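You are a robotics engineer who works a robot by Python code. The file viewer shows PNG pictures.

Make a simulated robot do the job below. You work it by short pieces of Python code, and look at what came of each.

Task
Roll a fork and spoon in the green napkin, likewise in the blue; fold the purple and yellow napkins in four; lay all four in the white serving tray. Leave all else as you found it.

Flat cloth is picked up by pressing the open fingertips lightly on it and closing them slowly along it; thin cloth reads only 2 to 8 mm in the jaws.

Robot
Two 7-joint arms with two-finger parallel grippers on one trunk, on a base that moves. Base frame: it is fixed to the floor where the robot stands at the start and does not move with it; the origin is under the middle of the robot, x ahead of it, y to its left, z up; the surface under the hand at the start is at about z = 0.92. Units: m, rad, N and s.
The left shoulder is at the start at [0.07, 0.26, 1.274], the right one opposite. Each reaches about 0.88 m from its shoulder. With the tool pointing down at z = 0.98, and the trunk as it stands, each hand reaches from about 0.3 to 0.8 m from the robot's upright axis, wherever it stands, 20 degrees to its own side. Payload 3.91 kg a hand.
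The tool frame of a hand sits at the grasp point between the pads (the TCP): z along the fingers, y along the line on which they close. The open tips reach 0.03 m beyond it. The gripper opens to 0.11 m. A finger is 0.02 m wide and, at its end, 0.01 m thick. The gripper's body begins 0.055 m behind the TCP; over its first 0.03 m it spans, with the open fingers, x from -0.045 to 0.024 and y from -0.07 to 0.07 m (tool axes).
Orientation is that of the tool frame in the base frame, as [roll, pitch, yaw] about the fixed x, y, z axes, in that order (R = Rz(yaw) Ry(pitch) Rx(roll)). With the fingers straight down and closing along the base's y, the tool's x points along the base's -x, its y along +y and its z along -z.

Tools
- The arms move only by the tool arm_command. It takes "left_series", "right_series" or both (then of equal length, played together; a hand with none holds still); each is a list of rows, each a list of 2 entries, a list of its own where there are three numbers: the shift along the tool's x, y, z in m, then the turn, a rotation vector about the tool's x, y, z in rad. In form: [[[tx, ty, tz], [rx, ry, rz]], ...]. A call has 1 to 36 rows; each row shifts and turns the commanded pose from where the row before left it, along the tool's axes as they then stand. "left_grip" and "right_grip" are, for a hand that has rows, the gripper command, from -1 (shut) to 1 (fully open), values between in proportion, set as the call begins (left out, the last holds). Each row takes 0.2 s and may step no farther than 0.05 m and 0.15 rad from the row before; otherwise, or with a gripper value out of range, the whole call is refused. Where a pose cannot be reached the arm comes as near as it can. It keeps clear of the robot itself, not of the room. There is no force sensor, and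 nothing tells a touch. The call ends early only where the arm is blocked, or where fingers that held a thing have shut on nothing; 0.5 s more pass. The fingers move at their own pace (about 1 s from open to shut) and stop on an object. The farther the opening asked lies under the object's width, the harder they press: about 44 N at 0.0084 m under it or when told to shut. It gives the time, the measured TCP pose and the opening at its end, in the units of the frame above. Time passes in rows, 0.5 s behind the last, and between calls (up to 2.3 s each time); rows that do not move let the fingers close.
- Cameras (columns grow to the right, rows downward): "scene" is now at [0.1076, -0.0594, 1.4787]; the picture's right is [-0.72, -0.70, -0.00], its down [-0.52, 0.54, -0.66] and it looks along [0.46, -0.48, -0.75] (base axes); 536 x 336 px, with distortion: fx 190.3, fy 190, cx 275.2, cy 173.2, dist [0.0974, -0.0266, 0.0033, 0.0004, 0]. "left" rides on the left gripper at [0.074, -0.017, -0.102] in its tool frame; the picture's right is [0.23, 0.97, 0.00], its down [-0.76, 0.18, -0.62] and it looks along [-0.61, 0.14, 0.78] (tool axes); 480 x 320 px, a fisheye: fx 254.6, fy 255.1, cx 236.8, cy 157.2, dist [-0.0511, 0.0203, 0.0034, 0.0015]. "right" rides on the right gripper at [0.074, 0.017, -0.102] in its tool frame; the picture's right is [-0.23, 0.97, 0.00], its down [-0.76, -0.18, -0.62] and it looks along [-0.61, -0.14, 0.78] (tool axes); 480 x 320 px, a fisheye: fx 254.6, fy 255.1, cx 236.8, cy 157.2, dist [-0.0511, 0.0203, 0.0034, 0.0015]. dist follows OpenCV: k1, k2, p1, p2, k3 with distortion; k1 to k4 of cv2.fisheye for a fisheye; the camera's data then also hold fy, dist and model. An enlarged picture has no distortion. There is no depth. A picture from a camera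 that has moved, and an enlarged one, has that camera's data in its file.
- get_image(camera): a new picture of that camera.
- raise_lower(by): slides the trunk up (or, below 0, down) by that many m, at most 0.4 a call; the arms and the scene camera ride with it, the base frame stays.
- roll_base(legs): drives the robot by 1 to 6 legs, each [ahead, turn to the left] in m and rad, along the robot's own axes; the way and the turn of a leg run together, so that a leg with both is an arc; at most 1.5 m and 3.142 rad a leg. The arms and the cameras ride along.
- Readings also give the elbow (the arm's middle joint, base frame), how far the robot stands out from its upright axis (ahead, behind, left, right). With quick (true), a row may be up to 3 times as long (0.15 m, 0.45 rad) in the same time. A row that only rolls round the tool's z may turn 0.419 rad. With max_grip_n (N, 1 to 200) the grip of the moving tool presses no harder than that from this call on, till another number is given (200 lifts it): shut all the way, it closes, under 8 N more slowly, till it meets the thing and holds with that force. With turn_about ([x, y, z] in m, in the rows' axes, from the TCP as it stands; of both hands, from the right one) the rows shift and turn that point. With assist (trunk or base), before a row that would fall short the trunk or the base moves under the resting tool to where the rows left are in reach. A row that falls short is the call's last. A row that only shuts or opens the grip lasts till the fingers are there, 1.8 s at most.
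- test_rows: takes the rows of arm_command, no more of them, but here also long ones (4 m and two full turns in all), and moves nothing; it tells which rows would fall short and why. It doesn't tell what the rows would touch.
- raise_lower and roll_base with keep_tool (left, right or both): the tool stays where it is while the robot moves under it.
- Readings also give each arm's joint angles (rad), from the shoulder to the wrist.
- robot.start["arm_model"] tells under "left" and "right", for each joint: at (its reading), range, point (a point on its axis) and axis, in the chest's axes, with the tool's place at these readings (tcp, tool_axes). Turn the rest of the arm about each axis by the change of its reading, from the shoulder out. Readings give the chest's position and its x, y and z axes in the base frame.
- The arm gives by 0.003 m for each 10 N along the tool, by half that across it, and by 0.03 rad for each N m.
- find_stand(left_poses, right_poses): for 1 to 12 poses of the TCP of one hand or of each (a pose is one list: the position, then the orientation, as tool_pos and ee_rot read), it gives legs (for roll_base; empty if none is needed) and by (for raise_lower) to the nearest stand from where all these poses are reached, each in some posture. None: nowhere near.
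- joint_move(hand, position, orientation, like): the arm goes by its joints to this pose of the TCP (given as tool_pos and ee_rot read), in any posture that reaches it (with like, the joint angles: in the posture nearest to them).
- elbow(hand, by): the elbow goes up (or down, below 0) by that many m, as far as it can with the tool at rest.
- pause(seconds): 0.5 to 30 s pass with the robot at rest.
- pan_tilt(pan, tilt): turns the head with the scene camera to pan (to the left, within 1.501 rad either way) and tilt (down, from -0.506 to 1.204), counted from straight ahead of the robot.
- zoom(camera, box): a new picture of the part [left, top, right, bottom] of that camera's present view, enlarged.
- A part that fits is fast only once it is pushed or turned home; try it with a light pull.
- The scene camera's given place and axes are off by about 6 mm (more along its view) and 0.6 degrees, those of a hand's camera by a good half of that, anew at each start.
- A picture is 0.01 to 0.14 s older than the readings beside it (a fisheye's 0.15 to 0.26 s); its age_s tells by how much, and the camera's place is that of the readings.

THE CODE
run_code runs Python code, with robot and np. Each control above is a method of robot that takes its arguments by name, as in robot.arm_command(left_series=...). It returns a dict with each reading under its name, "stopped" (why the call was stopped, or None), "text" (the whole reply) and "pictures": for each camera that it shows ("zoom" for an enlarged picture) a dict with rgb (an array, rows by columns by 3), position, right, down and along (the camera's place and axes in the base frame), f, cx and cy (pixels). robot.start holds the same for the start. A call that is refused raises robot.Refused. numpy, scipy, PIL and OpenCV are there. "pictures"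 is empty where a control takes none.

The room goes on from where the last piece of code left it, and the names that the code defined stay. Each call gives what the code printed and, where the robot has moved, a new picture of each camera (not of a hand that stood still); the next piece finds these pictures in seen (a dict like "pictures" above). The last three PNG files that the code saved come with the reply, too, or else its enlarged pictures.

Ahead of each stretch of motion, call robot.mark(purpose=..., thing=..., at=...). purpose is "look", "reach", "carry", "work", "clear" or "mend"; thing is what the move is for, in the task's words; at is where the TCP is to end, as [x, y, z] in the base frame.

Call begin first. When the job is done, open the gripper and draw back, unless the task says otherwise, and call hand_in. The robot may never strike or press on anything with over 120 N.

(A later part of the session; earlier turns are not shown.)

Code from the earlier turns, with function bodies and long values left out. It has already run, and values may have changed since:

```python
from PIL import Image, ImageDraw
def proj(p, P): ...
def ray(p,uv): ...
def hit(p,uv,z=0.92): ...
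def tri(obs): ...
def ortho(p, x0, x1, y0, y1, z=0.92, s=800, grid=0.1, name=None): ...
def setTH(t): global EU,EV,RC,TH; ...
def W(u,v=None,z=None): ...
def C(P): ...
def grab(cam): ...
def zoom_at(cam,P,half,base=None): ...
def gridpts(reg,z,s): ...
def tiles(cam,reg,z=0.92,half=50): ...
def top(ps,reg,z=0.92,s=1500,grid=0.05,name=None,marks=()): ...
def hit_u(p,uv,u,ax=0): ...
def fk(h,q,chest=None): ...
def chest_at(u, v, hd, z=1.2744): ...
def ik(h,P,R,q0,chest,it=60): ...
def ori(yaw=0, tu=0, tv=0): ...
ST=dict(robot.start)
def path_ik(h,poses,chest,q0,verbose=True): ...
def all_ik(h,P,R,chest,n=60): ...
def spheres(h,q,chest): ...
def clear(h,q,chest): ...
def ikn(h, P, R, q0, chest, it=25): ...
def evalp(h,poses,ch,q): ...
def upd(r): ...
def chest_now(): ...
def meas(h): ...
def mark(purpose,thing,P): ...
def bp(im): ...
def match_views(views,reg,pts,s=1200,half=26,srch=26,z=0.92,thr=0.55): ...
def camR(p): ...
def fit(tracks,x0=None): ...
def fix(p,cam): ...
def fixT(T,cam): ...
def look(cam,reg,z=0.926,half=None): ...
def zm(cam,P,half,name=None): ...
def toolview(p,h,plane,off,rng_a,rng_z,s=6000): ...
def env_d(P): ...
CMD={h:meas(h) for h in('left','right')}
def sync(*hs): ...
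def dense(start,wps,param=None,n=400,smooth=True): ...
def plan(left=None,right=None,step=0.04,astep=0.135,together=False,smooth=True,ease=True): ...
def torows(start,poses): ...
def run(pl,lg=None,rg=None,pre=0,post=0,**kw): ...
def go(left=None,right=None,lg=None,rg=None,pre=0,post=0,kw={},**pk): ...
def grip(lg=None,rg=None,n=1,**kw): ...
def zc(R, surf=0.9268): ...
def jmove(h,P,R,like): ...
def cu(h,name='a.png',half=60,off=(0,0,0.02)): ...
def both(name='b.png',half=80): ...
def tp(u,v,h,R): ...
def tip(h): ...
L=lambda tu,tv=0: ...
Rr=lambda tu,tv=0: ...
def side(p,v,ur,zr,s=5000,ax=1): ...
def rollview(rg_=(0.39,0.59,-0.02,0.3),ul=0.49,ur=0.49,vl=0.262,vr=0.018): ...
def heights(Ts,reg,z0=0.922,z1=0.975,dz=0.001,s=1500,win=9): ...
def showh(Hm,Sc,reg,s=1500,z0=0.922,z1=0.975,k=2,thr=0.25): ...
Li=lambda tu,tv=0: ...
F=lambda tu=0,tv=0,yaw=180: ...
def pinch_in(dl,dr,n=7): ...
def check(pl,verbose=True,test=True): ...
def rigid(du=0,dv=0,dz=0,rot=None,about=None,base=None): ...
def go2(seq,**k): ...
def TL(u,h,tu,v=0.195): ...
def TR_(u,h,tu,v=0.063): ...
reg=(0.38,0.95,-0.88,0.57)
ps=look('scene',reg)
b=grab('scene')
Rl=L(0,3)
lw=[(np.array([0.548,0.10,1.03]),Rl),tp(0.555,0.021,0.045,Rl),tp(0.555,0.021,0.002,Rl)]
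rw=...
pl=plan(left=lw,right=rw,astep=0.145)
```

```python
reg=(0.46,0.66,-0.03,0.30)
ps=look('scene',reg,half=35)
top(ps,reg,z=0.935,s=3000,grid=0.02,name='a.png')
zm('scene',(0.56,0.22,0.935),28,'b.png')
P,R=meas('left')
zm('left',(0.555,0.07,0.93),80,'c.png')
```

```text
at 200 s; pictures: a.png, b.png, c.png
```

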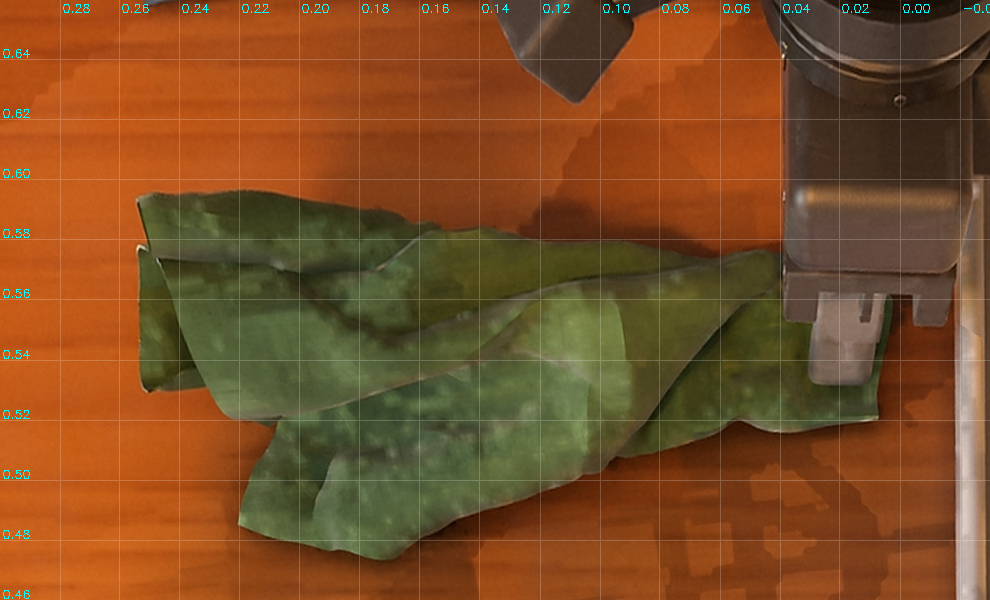

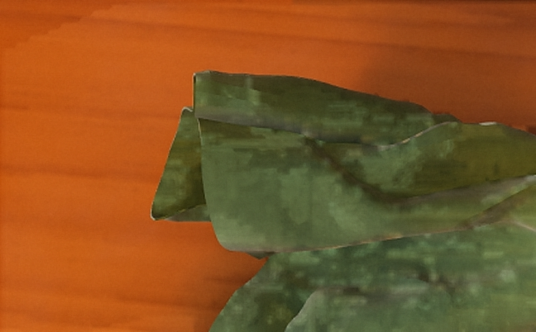

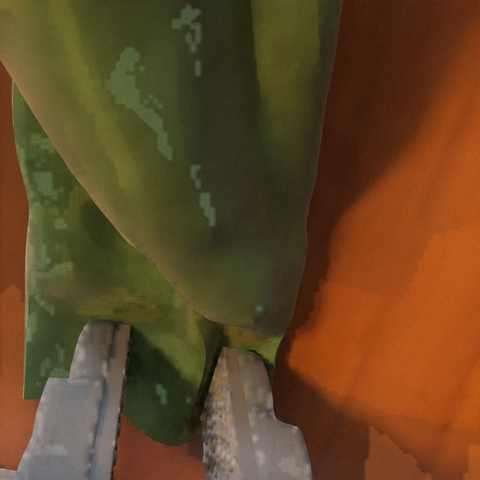

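```python
P,R=CMD['left']
mark('mend','green napkin roll',(0.55,0.10,1.06))
pl=plan(left=[(P+[0,0,0.012],R)],step=0.004,ease=False)
pl2_start=pl['left'][-1]
old=CMD['left'];CMD['left']=pl2_start
pl2=plan(left=[(P+[0,0.0,0.06],R),(np.array([0.55,0.10,1.07]),L(0,3))],step=0.03)
CMD['left']=old
pl={'left':pl['left']+pl2['left']}
check(pl)
run(pl)
reg=(0.46,0.66,-0.03,0.30)
ps=look('scene',reg,half=35)
top(ps,reg,z=0.935,s=3000,grid=0.02,name='a.png')
pl_=look('left',reg,half=70)
top(pl_,reg,z=0.935,s=3000,grid=0.02,name='b.png')
```

```text
left 11 rows; err 0.000 margin 0.10 clear L/R/TV/back [0.189 0.82  0.067 0.291] [10  0  6  5] q [ 2.04 -0.08 -2.03  1.69 -1.08  0.41  1.59] elb [0.45 0.29 1.43]
left t202.9 at [0.5503 0.1006 1.0706] dev mm [0.3 0.6 0.6] rot [-0.     0.002 -0.   ] w 0.0201 elb [0.46 0.3  1.41] cl [0.178 0.902 0.071]
at 203 s; pictures: scene, left, a.png, b.png
```

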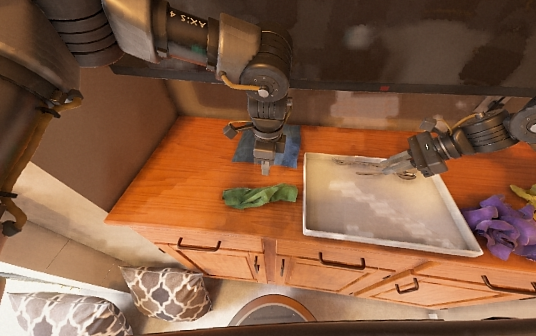

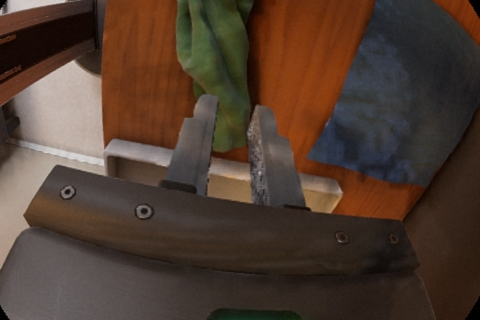

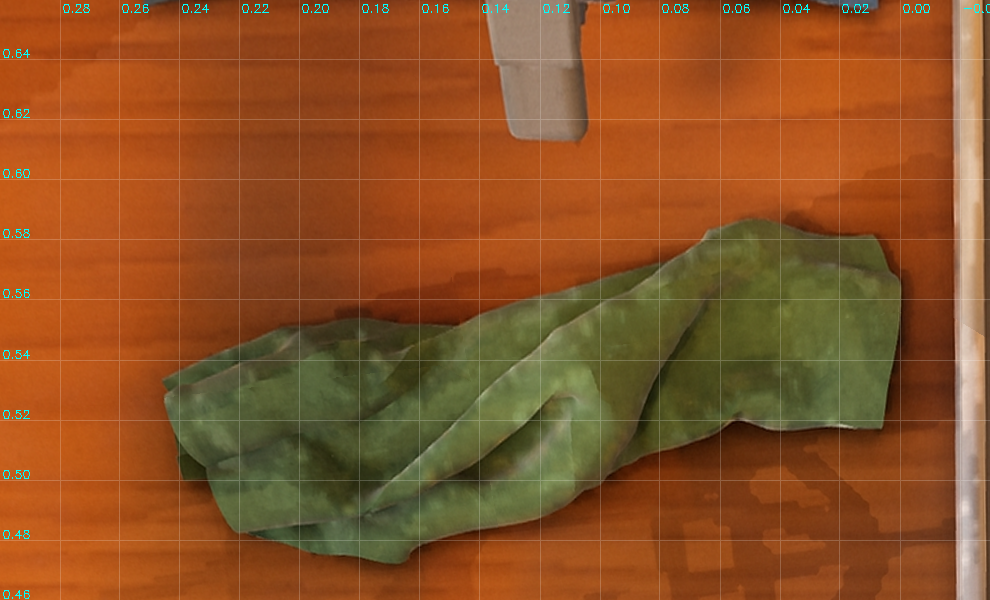

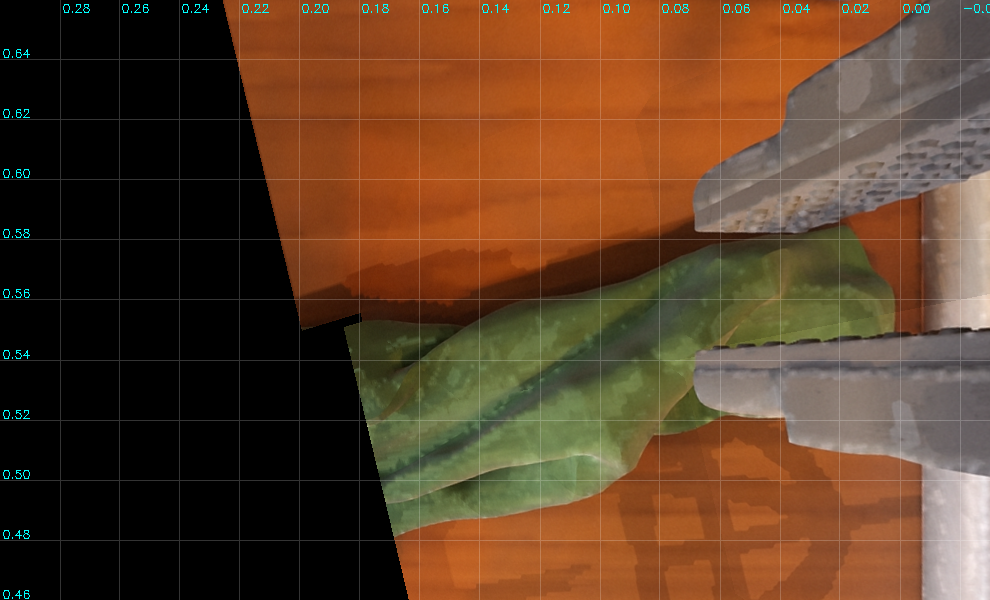

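```python
tgt=(np.array([0.515,0.265,1.02]),L(0,10))
pl=plan(left=[tgt]);check(pl)
mark('mend','green napkin roll',tgt[0])
run(pl,lg=0.05)
zm('left',(0.51,0.235,0.935),45,'a.png')
zm('left',(0.52,0.17,0.935),70,'b.png')
zm('scene',(0.53,0.13,0.935),42,'c.png')
```

```text
left 6 rows; err 0.000 margin 0.31 clear L/R/TV/back [0.074 0.915 0.076 0.299] [5 0 0 0] q [ 2.    0.22 -2.2   1.99 -1.11  0.17  1.51] elb [0.44 0.4  1.41]
left t204.6 at [0.5156 0.2653 1.0204] dev mm [0.6 0.3 0.4] rot [-0.002  0.004 -0.003] w 0.05 elb [0.44 0.41 1.4 ] cl [0.062 1.034 0.106]
at 205 s; pictures: scene, left, a.png, b.png, c.png
```

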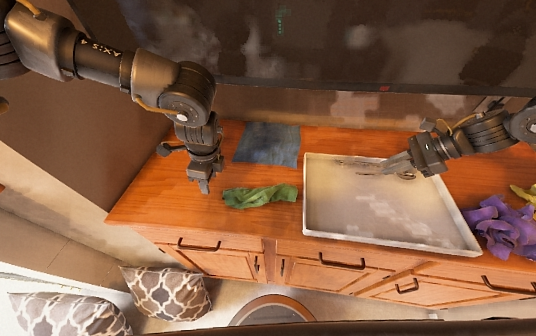

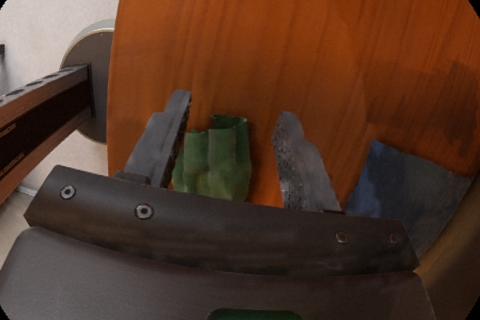

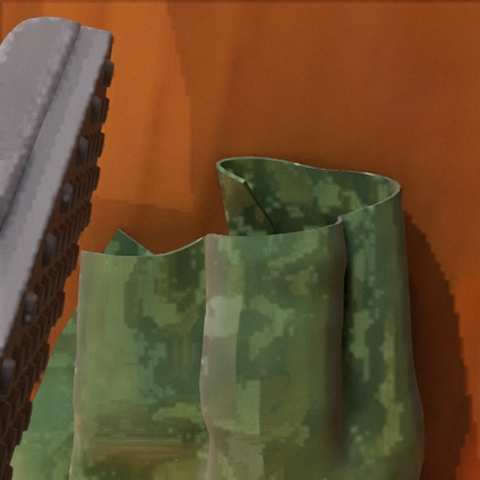

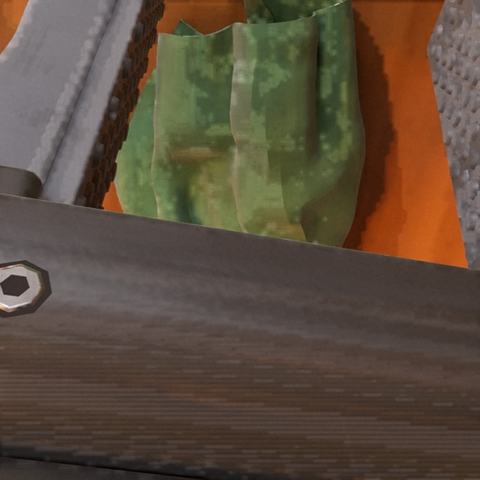

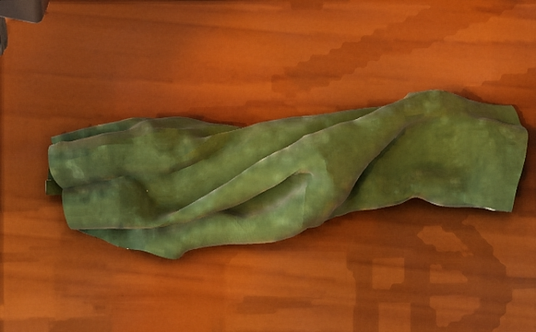

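```python
rw=[(np.array([0.56,-0.21,1.06]),ori(225,3,15)),(np.array([0.535,-0.11,1.06]),ori(160,0,0)),(np.array([0.535,-0.01,1.01]),Rr(0,6))]
pl=plan(right=rw,astep=0.145);check(pl)
mark('mend','green napkin roll',rw[-1][0])
run(pl,rg=0.05)
zm('right',(0.55,0.015,0.935),45,'a.png')
zm('right',(0.54,0.05,0.935),70,'b.png')
```

```text
right 24 rows; err 0.000 margin 0.23 clear L/R/TV/back [0.529 0.247 0.033 0.239] [23  0  0  0] q [ 1.88  0.29 -2.04  2.05 -1.01  0.07  1.88] elb [ 0.55 -0.25  1.38]
right t209.9 at [ 0.5355 -0.0093  1.0095] dev mm [ 0.5  0.7 -0.5] rot [-0.007  0.    -0.006] w 0.0497 elb [ 0.55 -0.26  1.36] cl [0.527 0.535 0.045]
at 210 s; pictures: scene, right, a.png, b.png
```

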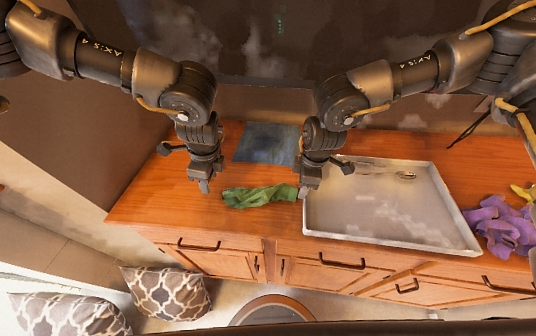

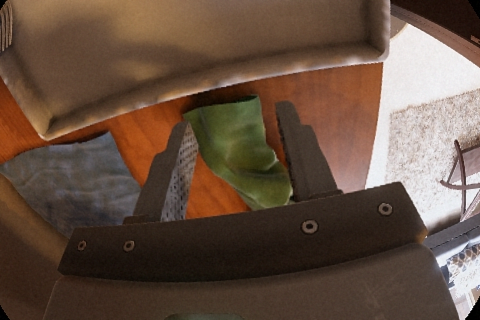

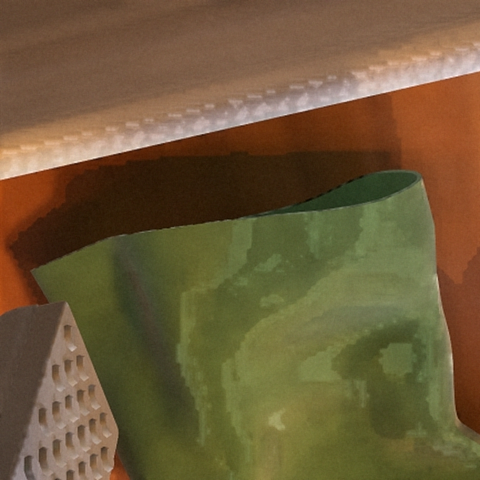

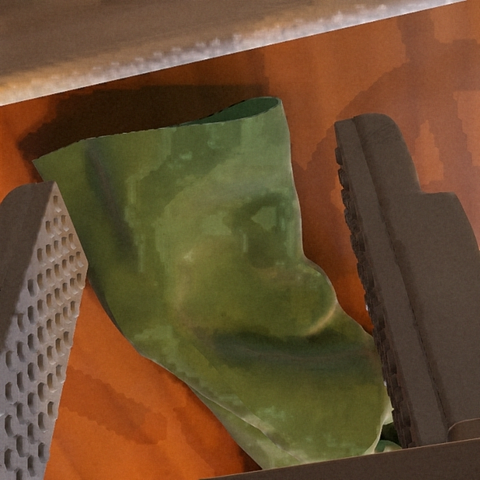

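```python
reg=(0.46,0.62,-0.02,0.28)
ps=look('scene',reg,half=35)
pR=look('right',(0.48,0.62,-0.02,0.12),half=55)
pL=look('left',(0.46,0.58,0.14,0.27),half=55)
ims=[top(p,reg,z=0.93,s=3200,grid=0.02) for p in (ps,pR+pL)]
Image.fromarray(np.vstack(ims)).save('a.png')
print(meas('left')[0],meas('right')[0]); 
for c in('left','right','scene'):
    print(c,np.round(C(fixT([grab(c)],c)[0]['position']),3))
```

```text
[0.51566858 0.26517761 1.0205    ] [ 0.53545642 -0.00926437  1.0095    ]
left [0.501 0.318 1.133]
right [ 0.516 -0.095  1.105]
scene [0.207 0.039 1.469]
at 210 s; pictures: a.png
```

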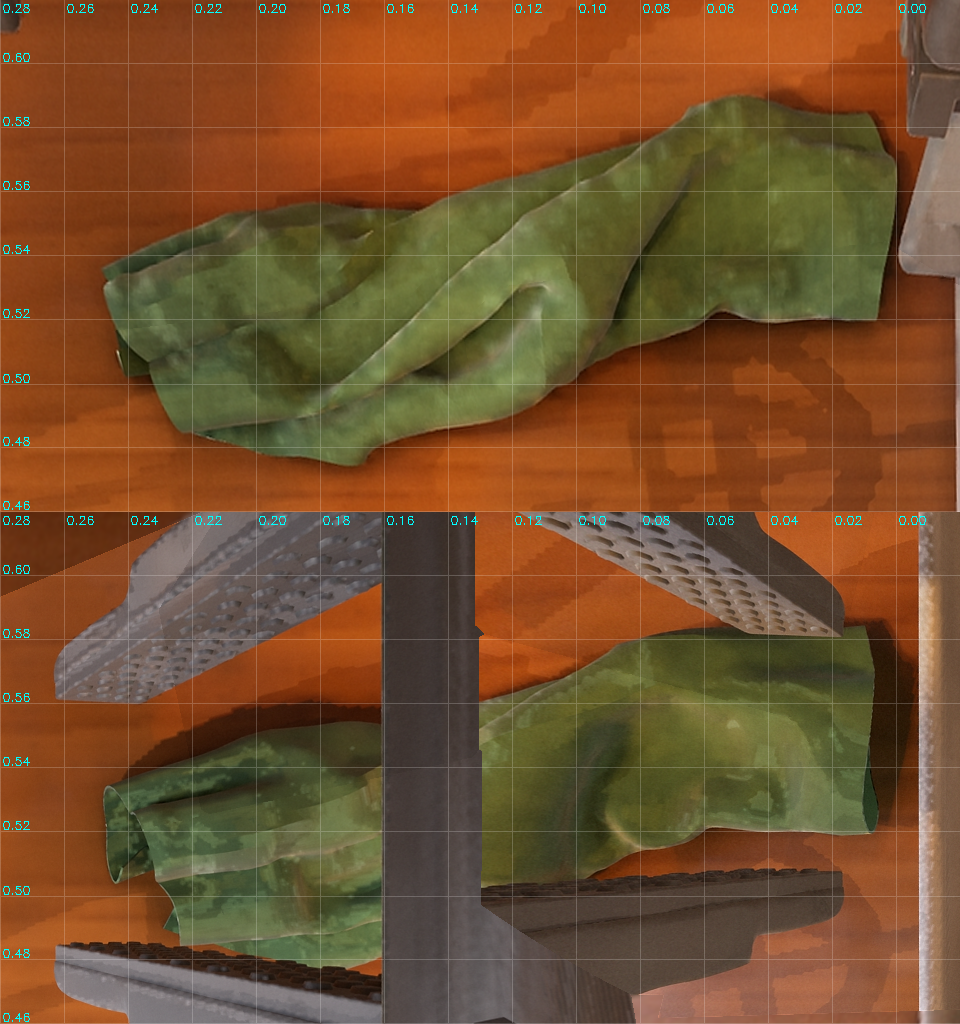

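```python
Rl=L(0,3);R_r=Rr(0,0)
lw=[tp(0.4835,0.213,0.035,Rl),tp(0.4835,0.213,0.001,Rl)]
rw=[tp(0.523,0.02,0.04,R_r),tp(0.523,0.02,-0.0008,R_r)]
pl=plan(left=lw,right=rw,step=0.016);check(pl)
mark('mend','green napkin',lw[-1][0])
run(pl,lg=0.026,rg=0.026)
both('a.png',70)
zm('scene',(0.53,0.13,0.935),45,'b.png')
```

```text
left 8 rows; err 0.000 margin 0.30 clear L/R/TV/back [0.069 1.01  0.111 0.335] [0 3 0 0] q [ 1.81  0.19 -2.15  2.03 -1.05 -0.01  1.62] elb [0.46 0.39 1.35]
right 8 rows; err 0.000 margin 0.38 clear L/R/TV/back [0.479 0.543 0.042 0.284] [3 0 7 7] q [ 1.77  0.11 -2.09  1.93 -1.04  0.03  1.92] elb [ 0.56 -0.18  1.34]
left t212.6 at [0.4843 0.2118 0.9528] dev mm [0.8 0.1 0.6] rot [ 0.006 -0.004 -0.002] w 0.0261 elb [0.46 0.4  1.34] cl [0.077 1.012 0.137]
right t212.6 at [0.5233 0.0194 0.9541] dev mm [ 0.3 -0.6  3.7] rot [-0.003 -0.013 -0.006] w 0.0256 elb [ 0.56 -0.19  1.32] cl [0.479 0.601 0.04 ]
at 213 s; pictures: scene, right, left, a.png, b.png
```

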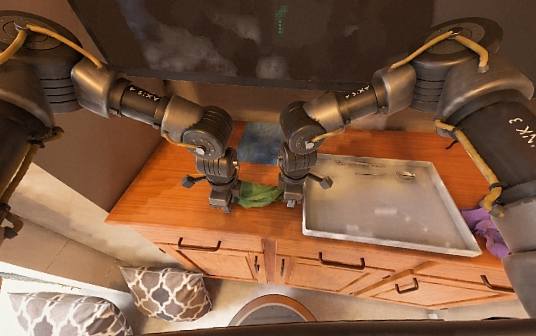

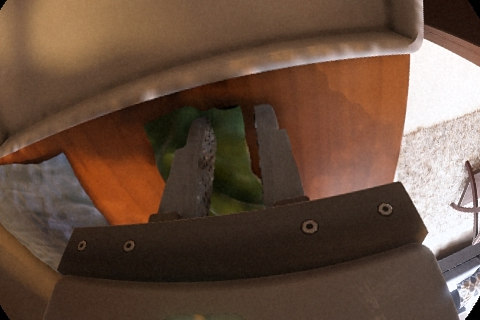

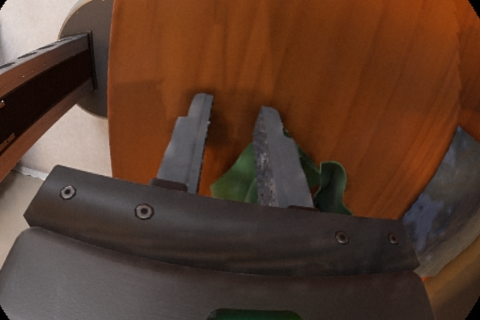

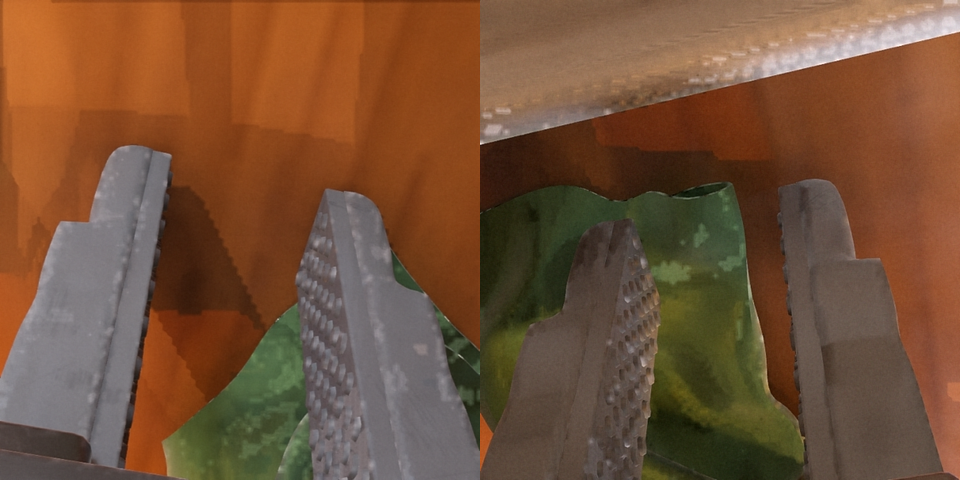

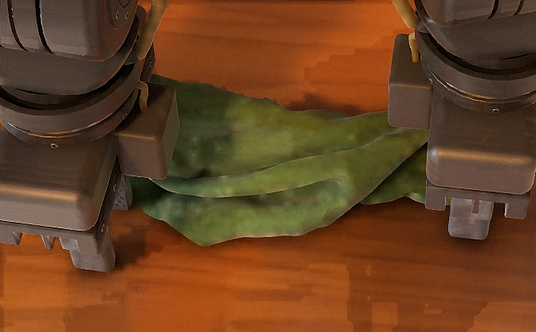

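```python
reg=(0.45,0.57,0.13,0.27)
pL=look('left',reg,half=80)
ps=look('scene',reg,half=30)
Image.fromarray(np.hstack([top(p,reg,z=0.93,s=4000,grid=0.01) for p in (ps,pL)])).save('a.png')
zm('left',(0.51,0.21,0.93),90,'b.png')
```

```text
at 213 s; pictures: a.png, b.png
```

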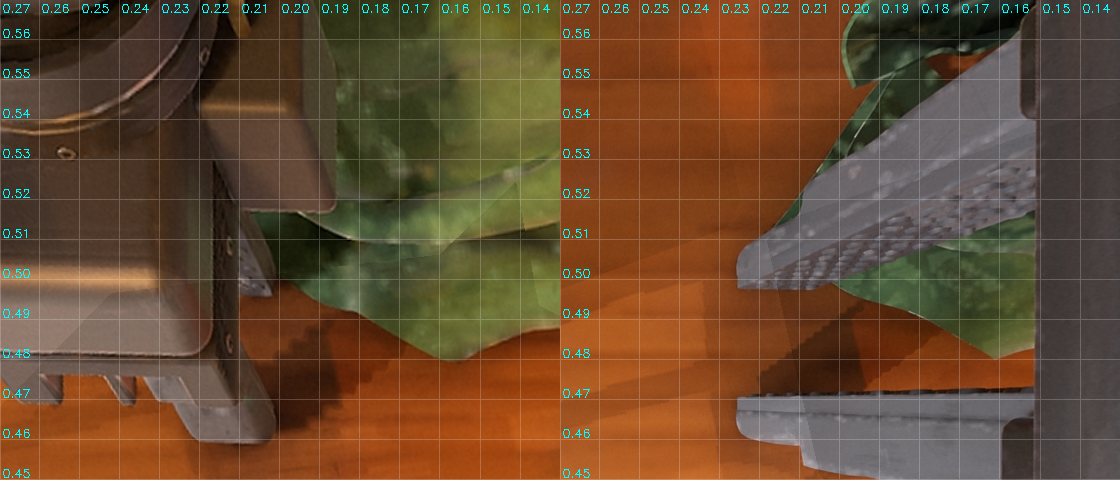

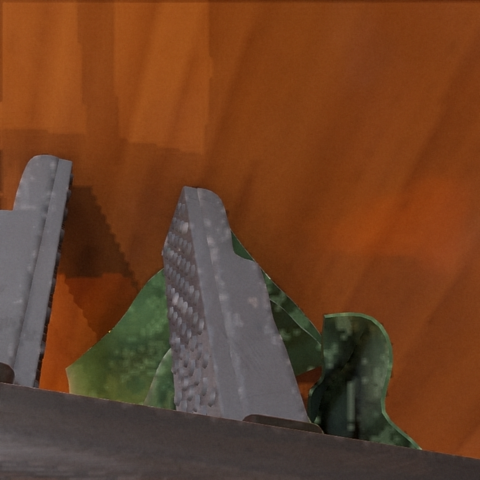

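```python
P,R=CMD['left']
n=7
Pr,R_r=CMD['right']
pl={'left':[(P+np.array([0,0.012,0.045])*min(1,(i+1)/4),R) for i in range(n)],
    'right':[(Pr+np.array([-0.003,0,0.0005])*(i+1)/n,R_r) for i in range(n)]}
run(pl,rg=0,post=2,max_grip_n=7)
both('a.png',80)
zm('scene',(0.53,0.13,0.935),45,'b.png')
```

```text
left t214.5 at [0.4847 0.2237 0.9978] dev mm [ 1.2 -0.   0.6] rot [ 0.006 -0.002 -0.002] w 0.0261 elb [0.45 0.42 1.37] cl [0.06  1.024 0.14 ]
right t214.5 at [0.5214 0.0195 0.9548] dev mm [ 1.4 -0.5  3.9] rot [-0.004 -0.009  0.   ] w 0.0032 elb [ 0.56 -0.19  1.32] cl [0.479 0.602 0.04 ]
at 215 s; pictures: scene, right, left, a.png, b.png
```

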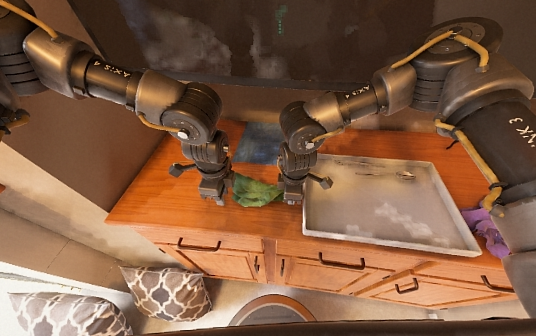

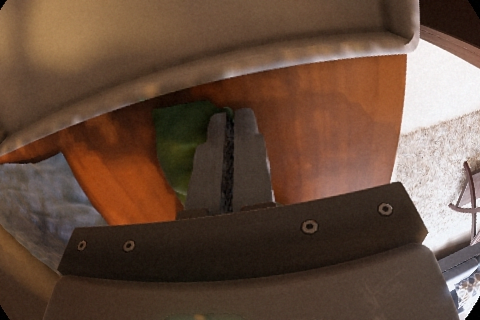

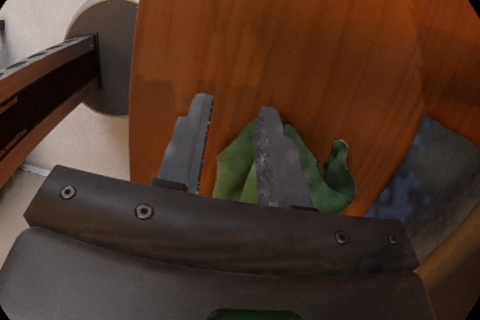

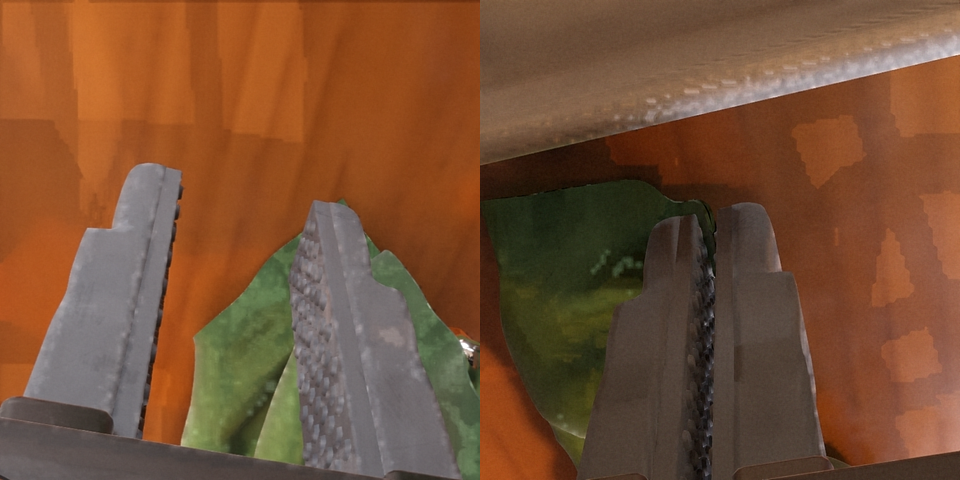

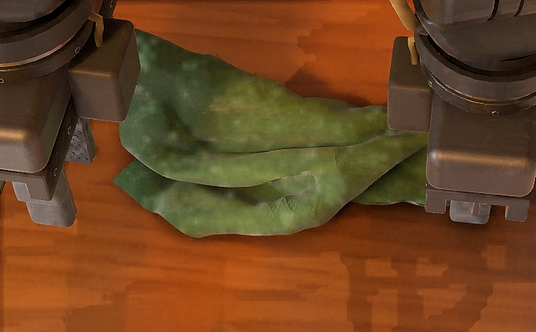

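```python
Pr,R_r=CMD['right']
Pl,Rl=CMD['left']
pl=plan(right=[(Pr+[0,0,0.02],R_r)],left=[(np.array([0.53,0.27,1.03]),L(0,8))],step=0.014);check(pl)
run(pl,lg=0.07,max_grip_n=20)
zm('left',(0.55,0.21,0.935),70,'a.png')
zm('scene',(0.53,0.13,0.935),45,'b.png')
cu('right','c.png',90)
```

```text
left 7 rows; err 0.000 margin 0.34 clear L/R/TV/back [0.06  1.027 0.092 0.316] [4 0 6 6] q [ 1.99  0.26 -2.18  1.94 -1.12  0.2   1.43] elb [0.44 0.42 1.41]
right 7 rows; err 0.000 margin 0.36 clear L/R/TV/back [0.479 0.602 0.04  0.282] [6 0 0 0] q [ 1.81  0.12 -2.07  1.95 -1.05  0.05  1.95] elb [ 0.56 -0.18  1.35]
left t217.1 at [0.5301 0.2699 1.0305] dev mm [ 0.1 -0.1  0.5] rot [-0.004  0.004  0.   ] w 0.0701 elb [0.44 0.43 1.4 ] cl [0.05  1.047 0.091]
right t217.1 at [0.521  0.0203 0.9709] dev mm [1.  0.3 0. ] rot [-0.005 -0.002  0.   ] w 0.0022 elb [ 0.56 -0.19  1.33] cl [0.477 0.601 0.04 ]
at 218 s; pictures: scene, right, left, a.png, b.png, c.png
```

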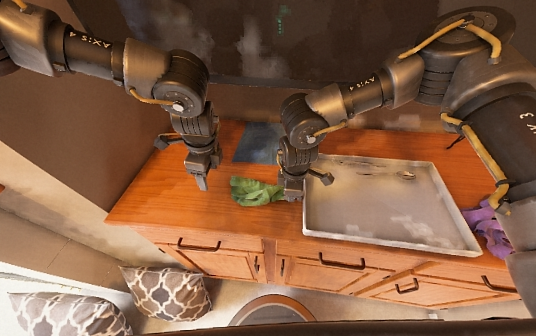

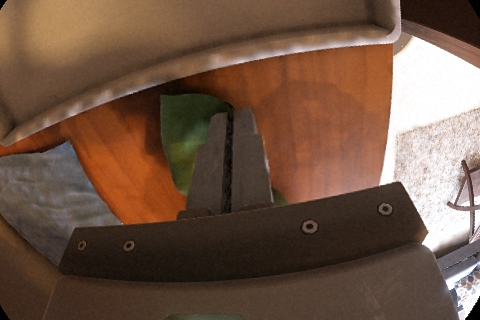

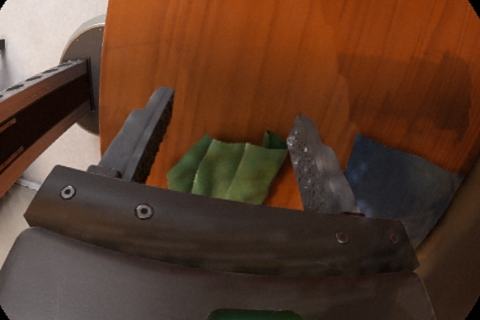

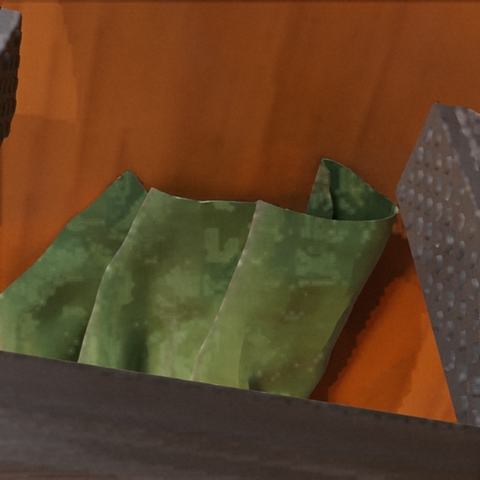

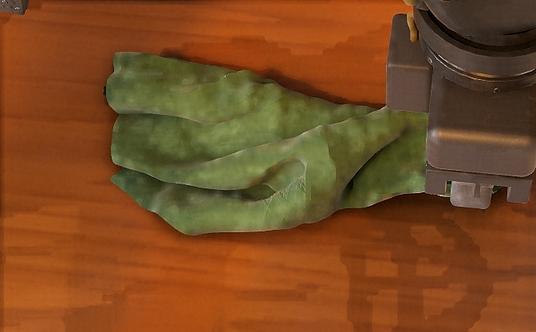

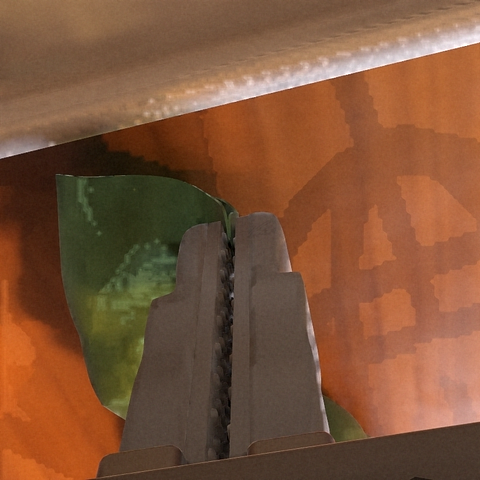

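```python
reg=(0.46,0.62,0.0,0.26)
ps=look('scene',reg,half=30)
pL=look('left',(0.46,0.60,0.14,0.25),half=50)
Image.fromarray(np.vstack([top(p,reg,z=0.93,s=3600,grid=0.02) for p in (ps,pL)])).save('a.png')
zm('scene',(0.51,0.18,0.93),28,'b.png')
zm('left',(0.505,0.20,0.93),40,'c.png')
```

```text
at 222 s; pictures: a.png, b.png, c.png
```

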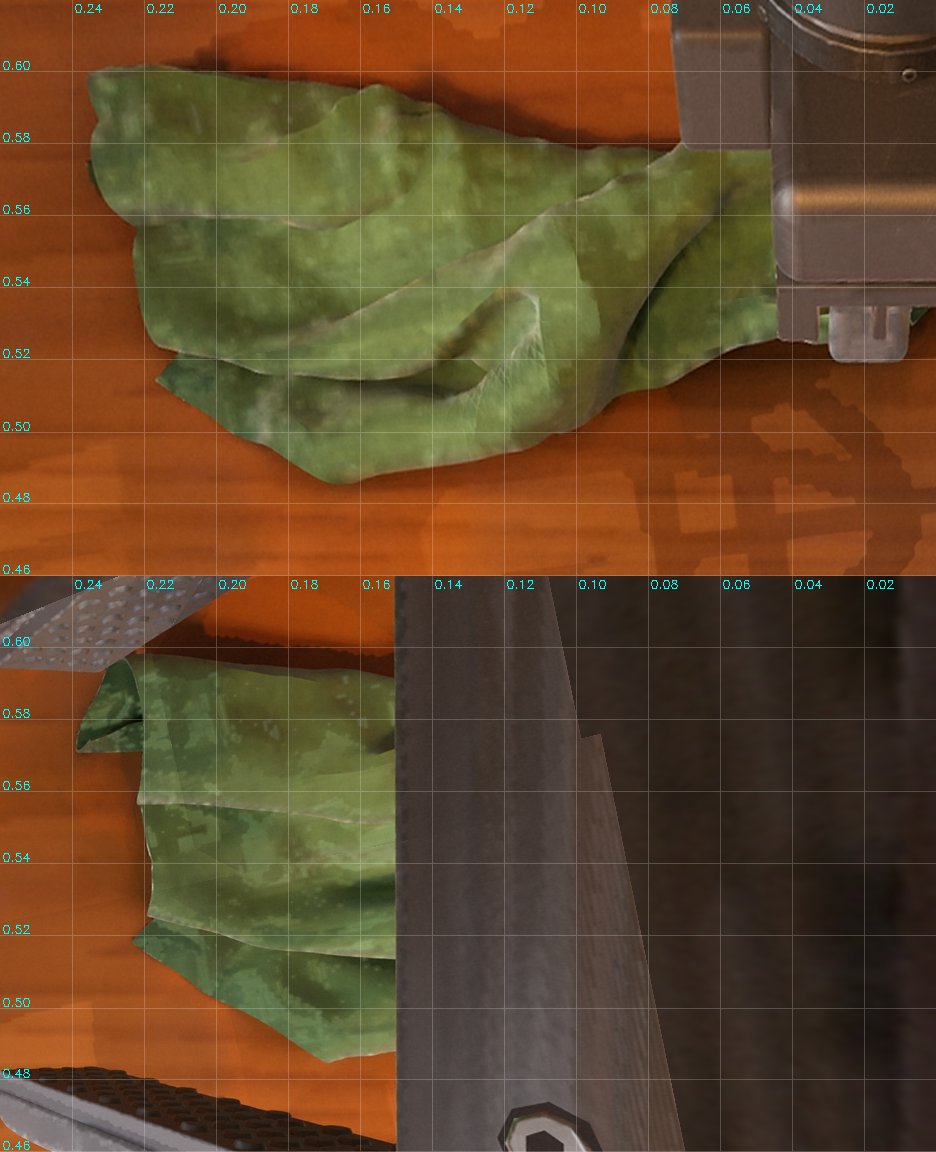

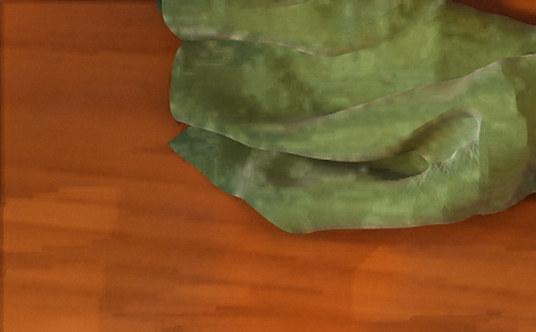

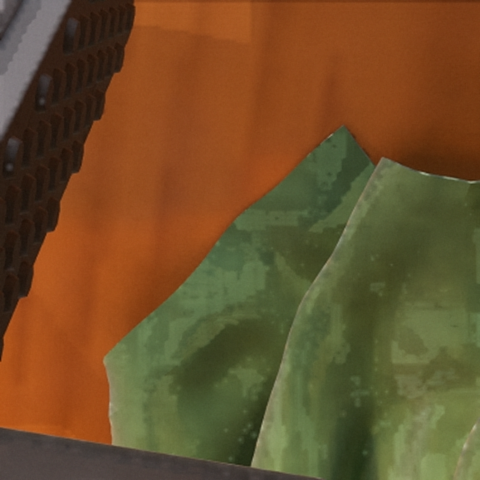

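```python
Rl=L(0,3)
lw=[tp(0.526,0.208,0.035,Rl),tp(0.526,0.208,0.002,Rl)]
pl=plan(left=lw,step=0.016);check(pl)
mark('mend','green napkin',lw[-1][0])
run(pl,lg=0.028)
cu('left','a.png',80)
```

```text
left 9 rows; err 0.000 margin 0.30 clear L/R/TV/back [0.059 1.006 0.092 0.316] [0 5 0 0] q [ 1.8   0.16 -2.14  1.86 -1.05  0.07  1.49] elb [0.47 0.38 1.34]
left t226.2 at [0.526  0.2067 0.9535] dev mm [ 0.  -0.   0.3] rot [ 0.004  0.    -0.   ] w 0.03 elb [0.47 0.39 1.34] cl [0.089 1.006 0.103]
at 226 s; pictures: scene, left, a.png
```

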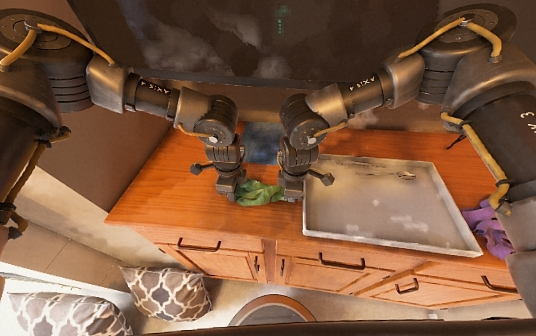

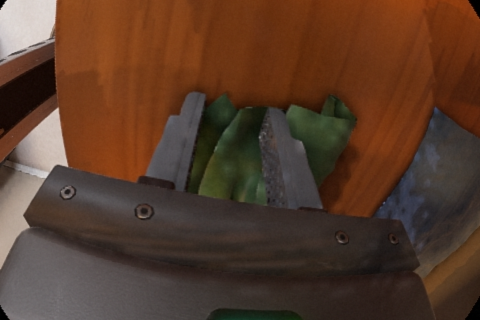

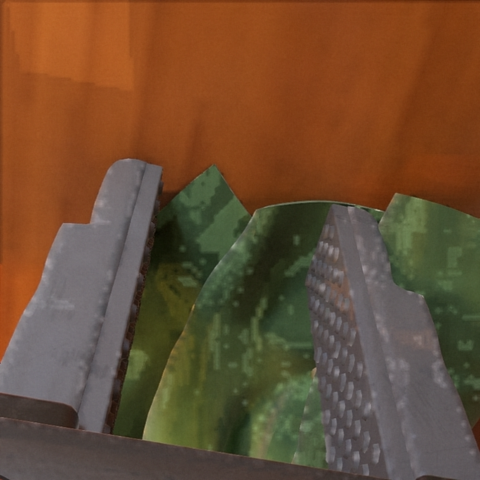

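```python
pinch_in([0.001,0,0],None)
if ST['left_width']>0.0008:
    lw=[tp(0.545,0.215,0.04,L(0,3)),tp(0.565,0.238,0.07,L(0,3))]
    rw=[tp(0.54,0.02,0.045,Rr(0,0)),tp(0.555,0.02,0.07,Rr(0,0))]
    pl=plan(left=lw,right=rw,together=True,step=0.012);check(pl)
    run(pl,max_grip_n=20)
both('a.png',110)
zm('scene',(0.55,0.13,0.95),45,'b.png')
```

```text
left t229.7 at [0.5265 0.2067 0.9534] dev mm [-0.5 -0.   0.2] rot [0.004 0.    0.002] w 0.0022 elb [0.47 0.39 1.34] cl [0.088 1.007 0.103]
left 9 rows; err 0.000 margin 0.37 clear L/R/TV/back [0.075 1.008 0.057 0.281] [8 0 8 8] q [ 1.94  0.22 -2.14  1.78 -1.08  0.24  1.36] elb [0.45 0.4  1.39]
right 9 rows; err 0.000 margin 0.36 clear L/R/TV/back [0.479 0.597 0.042 0.284] [0 8 0 0] q [ 1.93  0.14 -2.07  1.88 -1.05  0.21  1.86] elb [ 0.55 -0.19  1.39]
left t232.0 at [0.5648 0.236  1.0214] dev mm [-0.2 -0.8  0.2] rot [ 0.004  0.    -0.   ] w 0.0019 elb [0.45 0.41 1.38] cl [0.07  1.032 0.058]
right t232.0 at [0.556  0.0206 1.0206] dev mm [ 1.   0.6 -0.6] rot [-0.005 -0.002  0.   ] w 0.0022 elb [ 0.55 -0.2   1.37] cl [0.477 0.59  0.047]
at 232 s; pictures: scene, right, left, a.png, b.png
```

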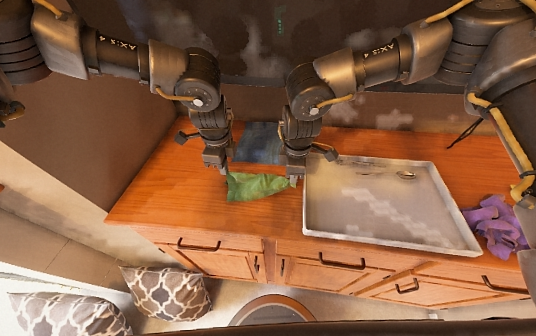

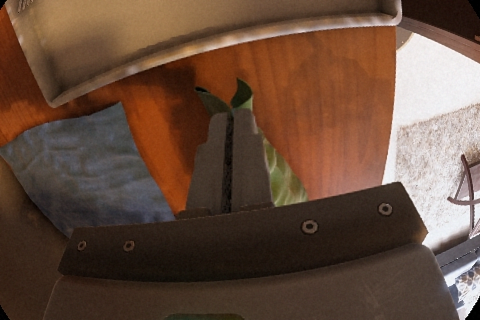

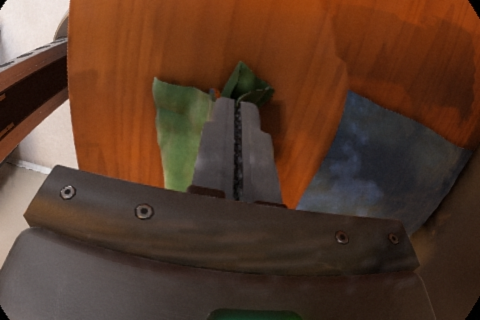

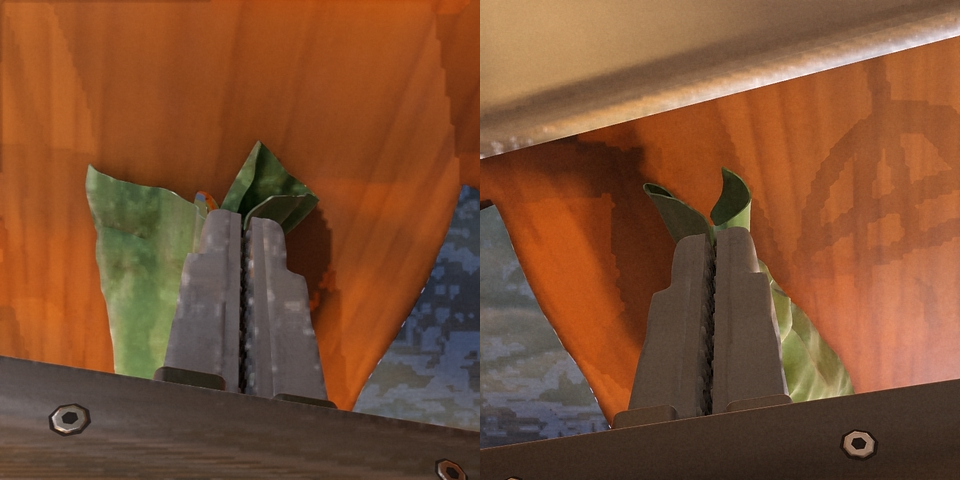

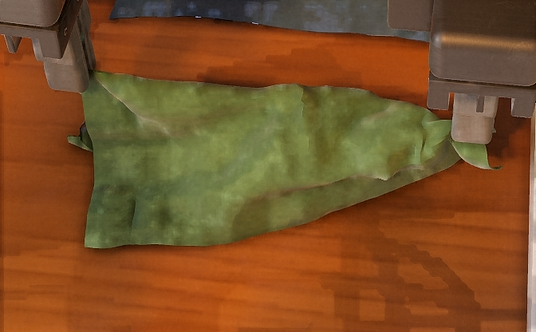

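```python
zm('scene',(0.556,0.03,0.98),28,'a.png')
zm('scene',(0.56,0.22,0.96),28,'b.png')
Image.fromarray(np.hstack([cu('left',None,45,(0,0,0.03))['rgb'],cu('right',None,45,(0,0,0.03))['rgb']])).save('c.png')
```

```text
at 232 s; pictures: a.png, b.png, c.png
```

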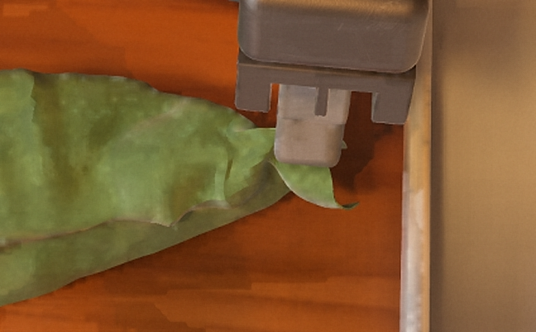

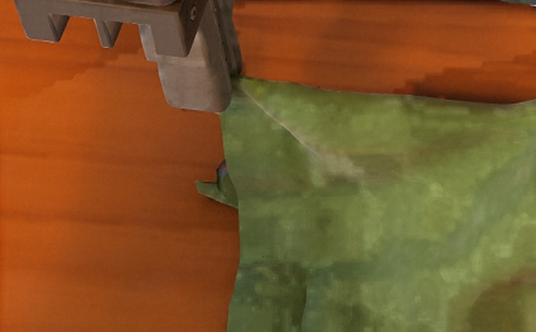

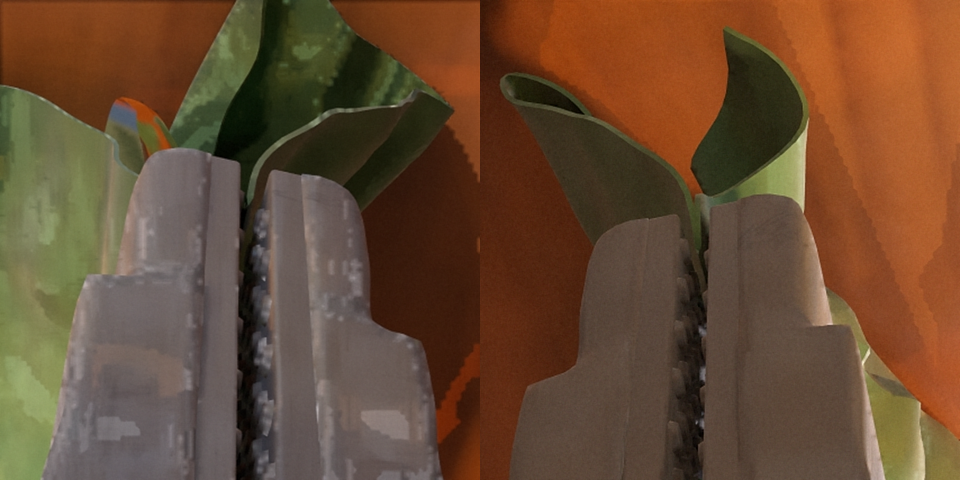

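```python
lw=[tp(0.558,0.238,0.028,L(0,3))]
rw=[tp(0.535,0.022,0.014,Rr(0,0))]
pl=plan(left=lw,right=rw,together=True,step=0.012);check(pl)
run(pl)
grip(0.022,0.022,n=3)
lw=[tp(0.55,0.245,0.06,L(0,3)),tp(0.52,0.25,0.085,L(0,5))]
rw=[tp(0.533,0.012,0.05,Rr(0,0)),tp(0.525,0.0,0.08,Rr(0,3))]
pl=plan(left=lw,right=rw,together=True,step=0.025);check(pl)
run(pl,lg=0.04,rg=0.04)
reg=(0.44,0.64,-0.02,0.28)
ps=look('scene',reg,half=32)
top(ps,reg,z=0.93,s=3200,grid=0.02,name='a.png')
both('b.png',75)
```

```text
left 6 rows; err 0.000 margin 0.35 clear L/R/TV/back [0.071 1.034 0.058 0.282] [0 0 0 0] q [ 1.85  0.22 -2.14  1.78 -1.07  0.15  1.36] elb [0.46 0.4  1.36]
right 6 rows; err 0.000 margin 0.34 clear L/R/TV/back [0.477 0.592 0.044 0.286] [5 0 5 5] q [ 1.81  0.12 -2.08  1.9  -1.04  0.07  1.9 ] elb [ 0.56 -0.18  1.35]
left t233.7 at [0.558  0.2361 0.9798] dev mm [ 0.  -0.6  0.6] rot [ 0.004  0.    -0.   ] w 0.0019 elb [0.46 0.41 1.35] cl [0.07  1.034 0.073]
right t233.7 at [0.5351 0.022  0.9656] dev mm [0.1 0.  0.4] rot [-0.005 -0.004  0.   ] w 0.0022 elb [ 0.56 -0.19  1.33] cl [0.475 0.601 0.04 ]
left t235.1 at [0.558  0.2364 0.9797] dev mm [ 0.  -0.4  0.5] rot [ 0.004  0.    -0.   ] w 0.0219 elb [0.46 0.41 1.35] cl [0.07  1.035 0.073]
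right t235.1 at [0.5353 0.022  0.965 ] dev mm [ 0.3 -0.  -0.2] rot [-0.005 -0.004  0.   ] w 0.0221 elb [ 0.56 -0.19  1.33] cl [0.476 0.601 0.04 ]
left 5 rows; err 0.000 margin 0.35 clear L/R/TV/back [0.059 1.037 0.071 0.289] [3 0 0 0] q [ 1.99  0.27 -2.12  1.98 -1.11  0.21  1.49] elb [0.44 0.42 1.41]
right 5 rows; err 0.000 margin 0.36 clear L/R/TV/back [0.479 0.562 0.042 0.284] [0 4 0 0] q [ 1.94  0.23 -2.02  2.06 -1.04  0.14  1.95] elb [ 0.54 -0.23  1.4 ]
left t236.6 at [0.5196 0.2485 1.036 ] dev mm [-0.4  0.6 -0.1] rot [-0.003 -0.002 -0.   ] w 0.0399 elb [0.44 0.43 1.4 ] cl [0.051 1.04  0.103]
right t236.6 at [ 5.2600e-01 -1.0000e-03  1.0309e+00] dev mm [ 1.   0.2 -0.3] rot [-0.003 -0.     0.   ] w 0.0401 elb [ 0.55 -0.23  1.38] cl [0.509 0.556 0.049]
at 237 s; pictures: scene, right, left, a.png, b.png
```

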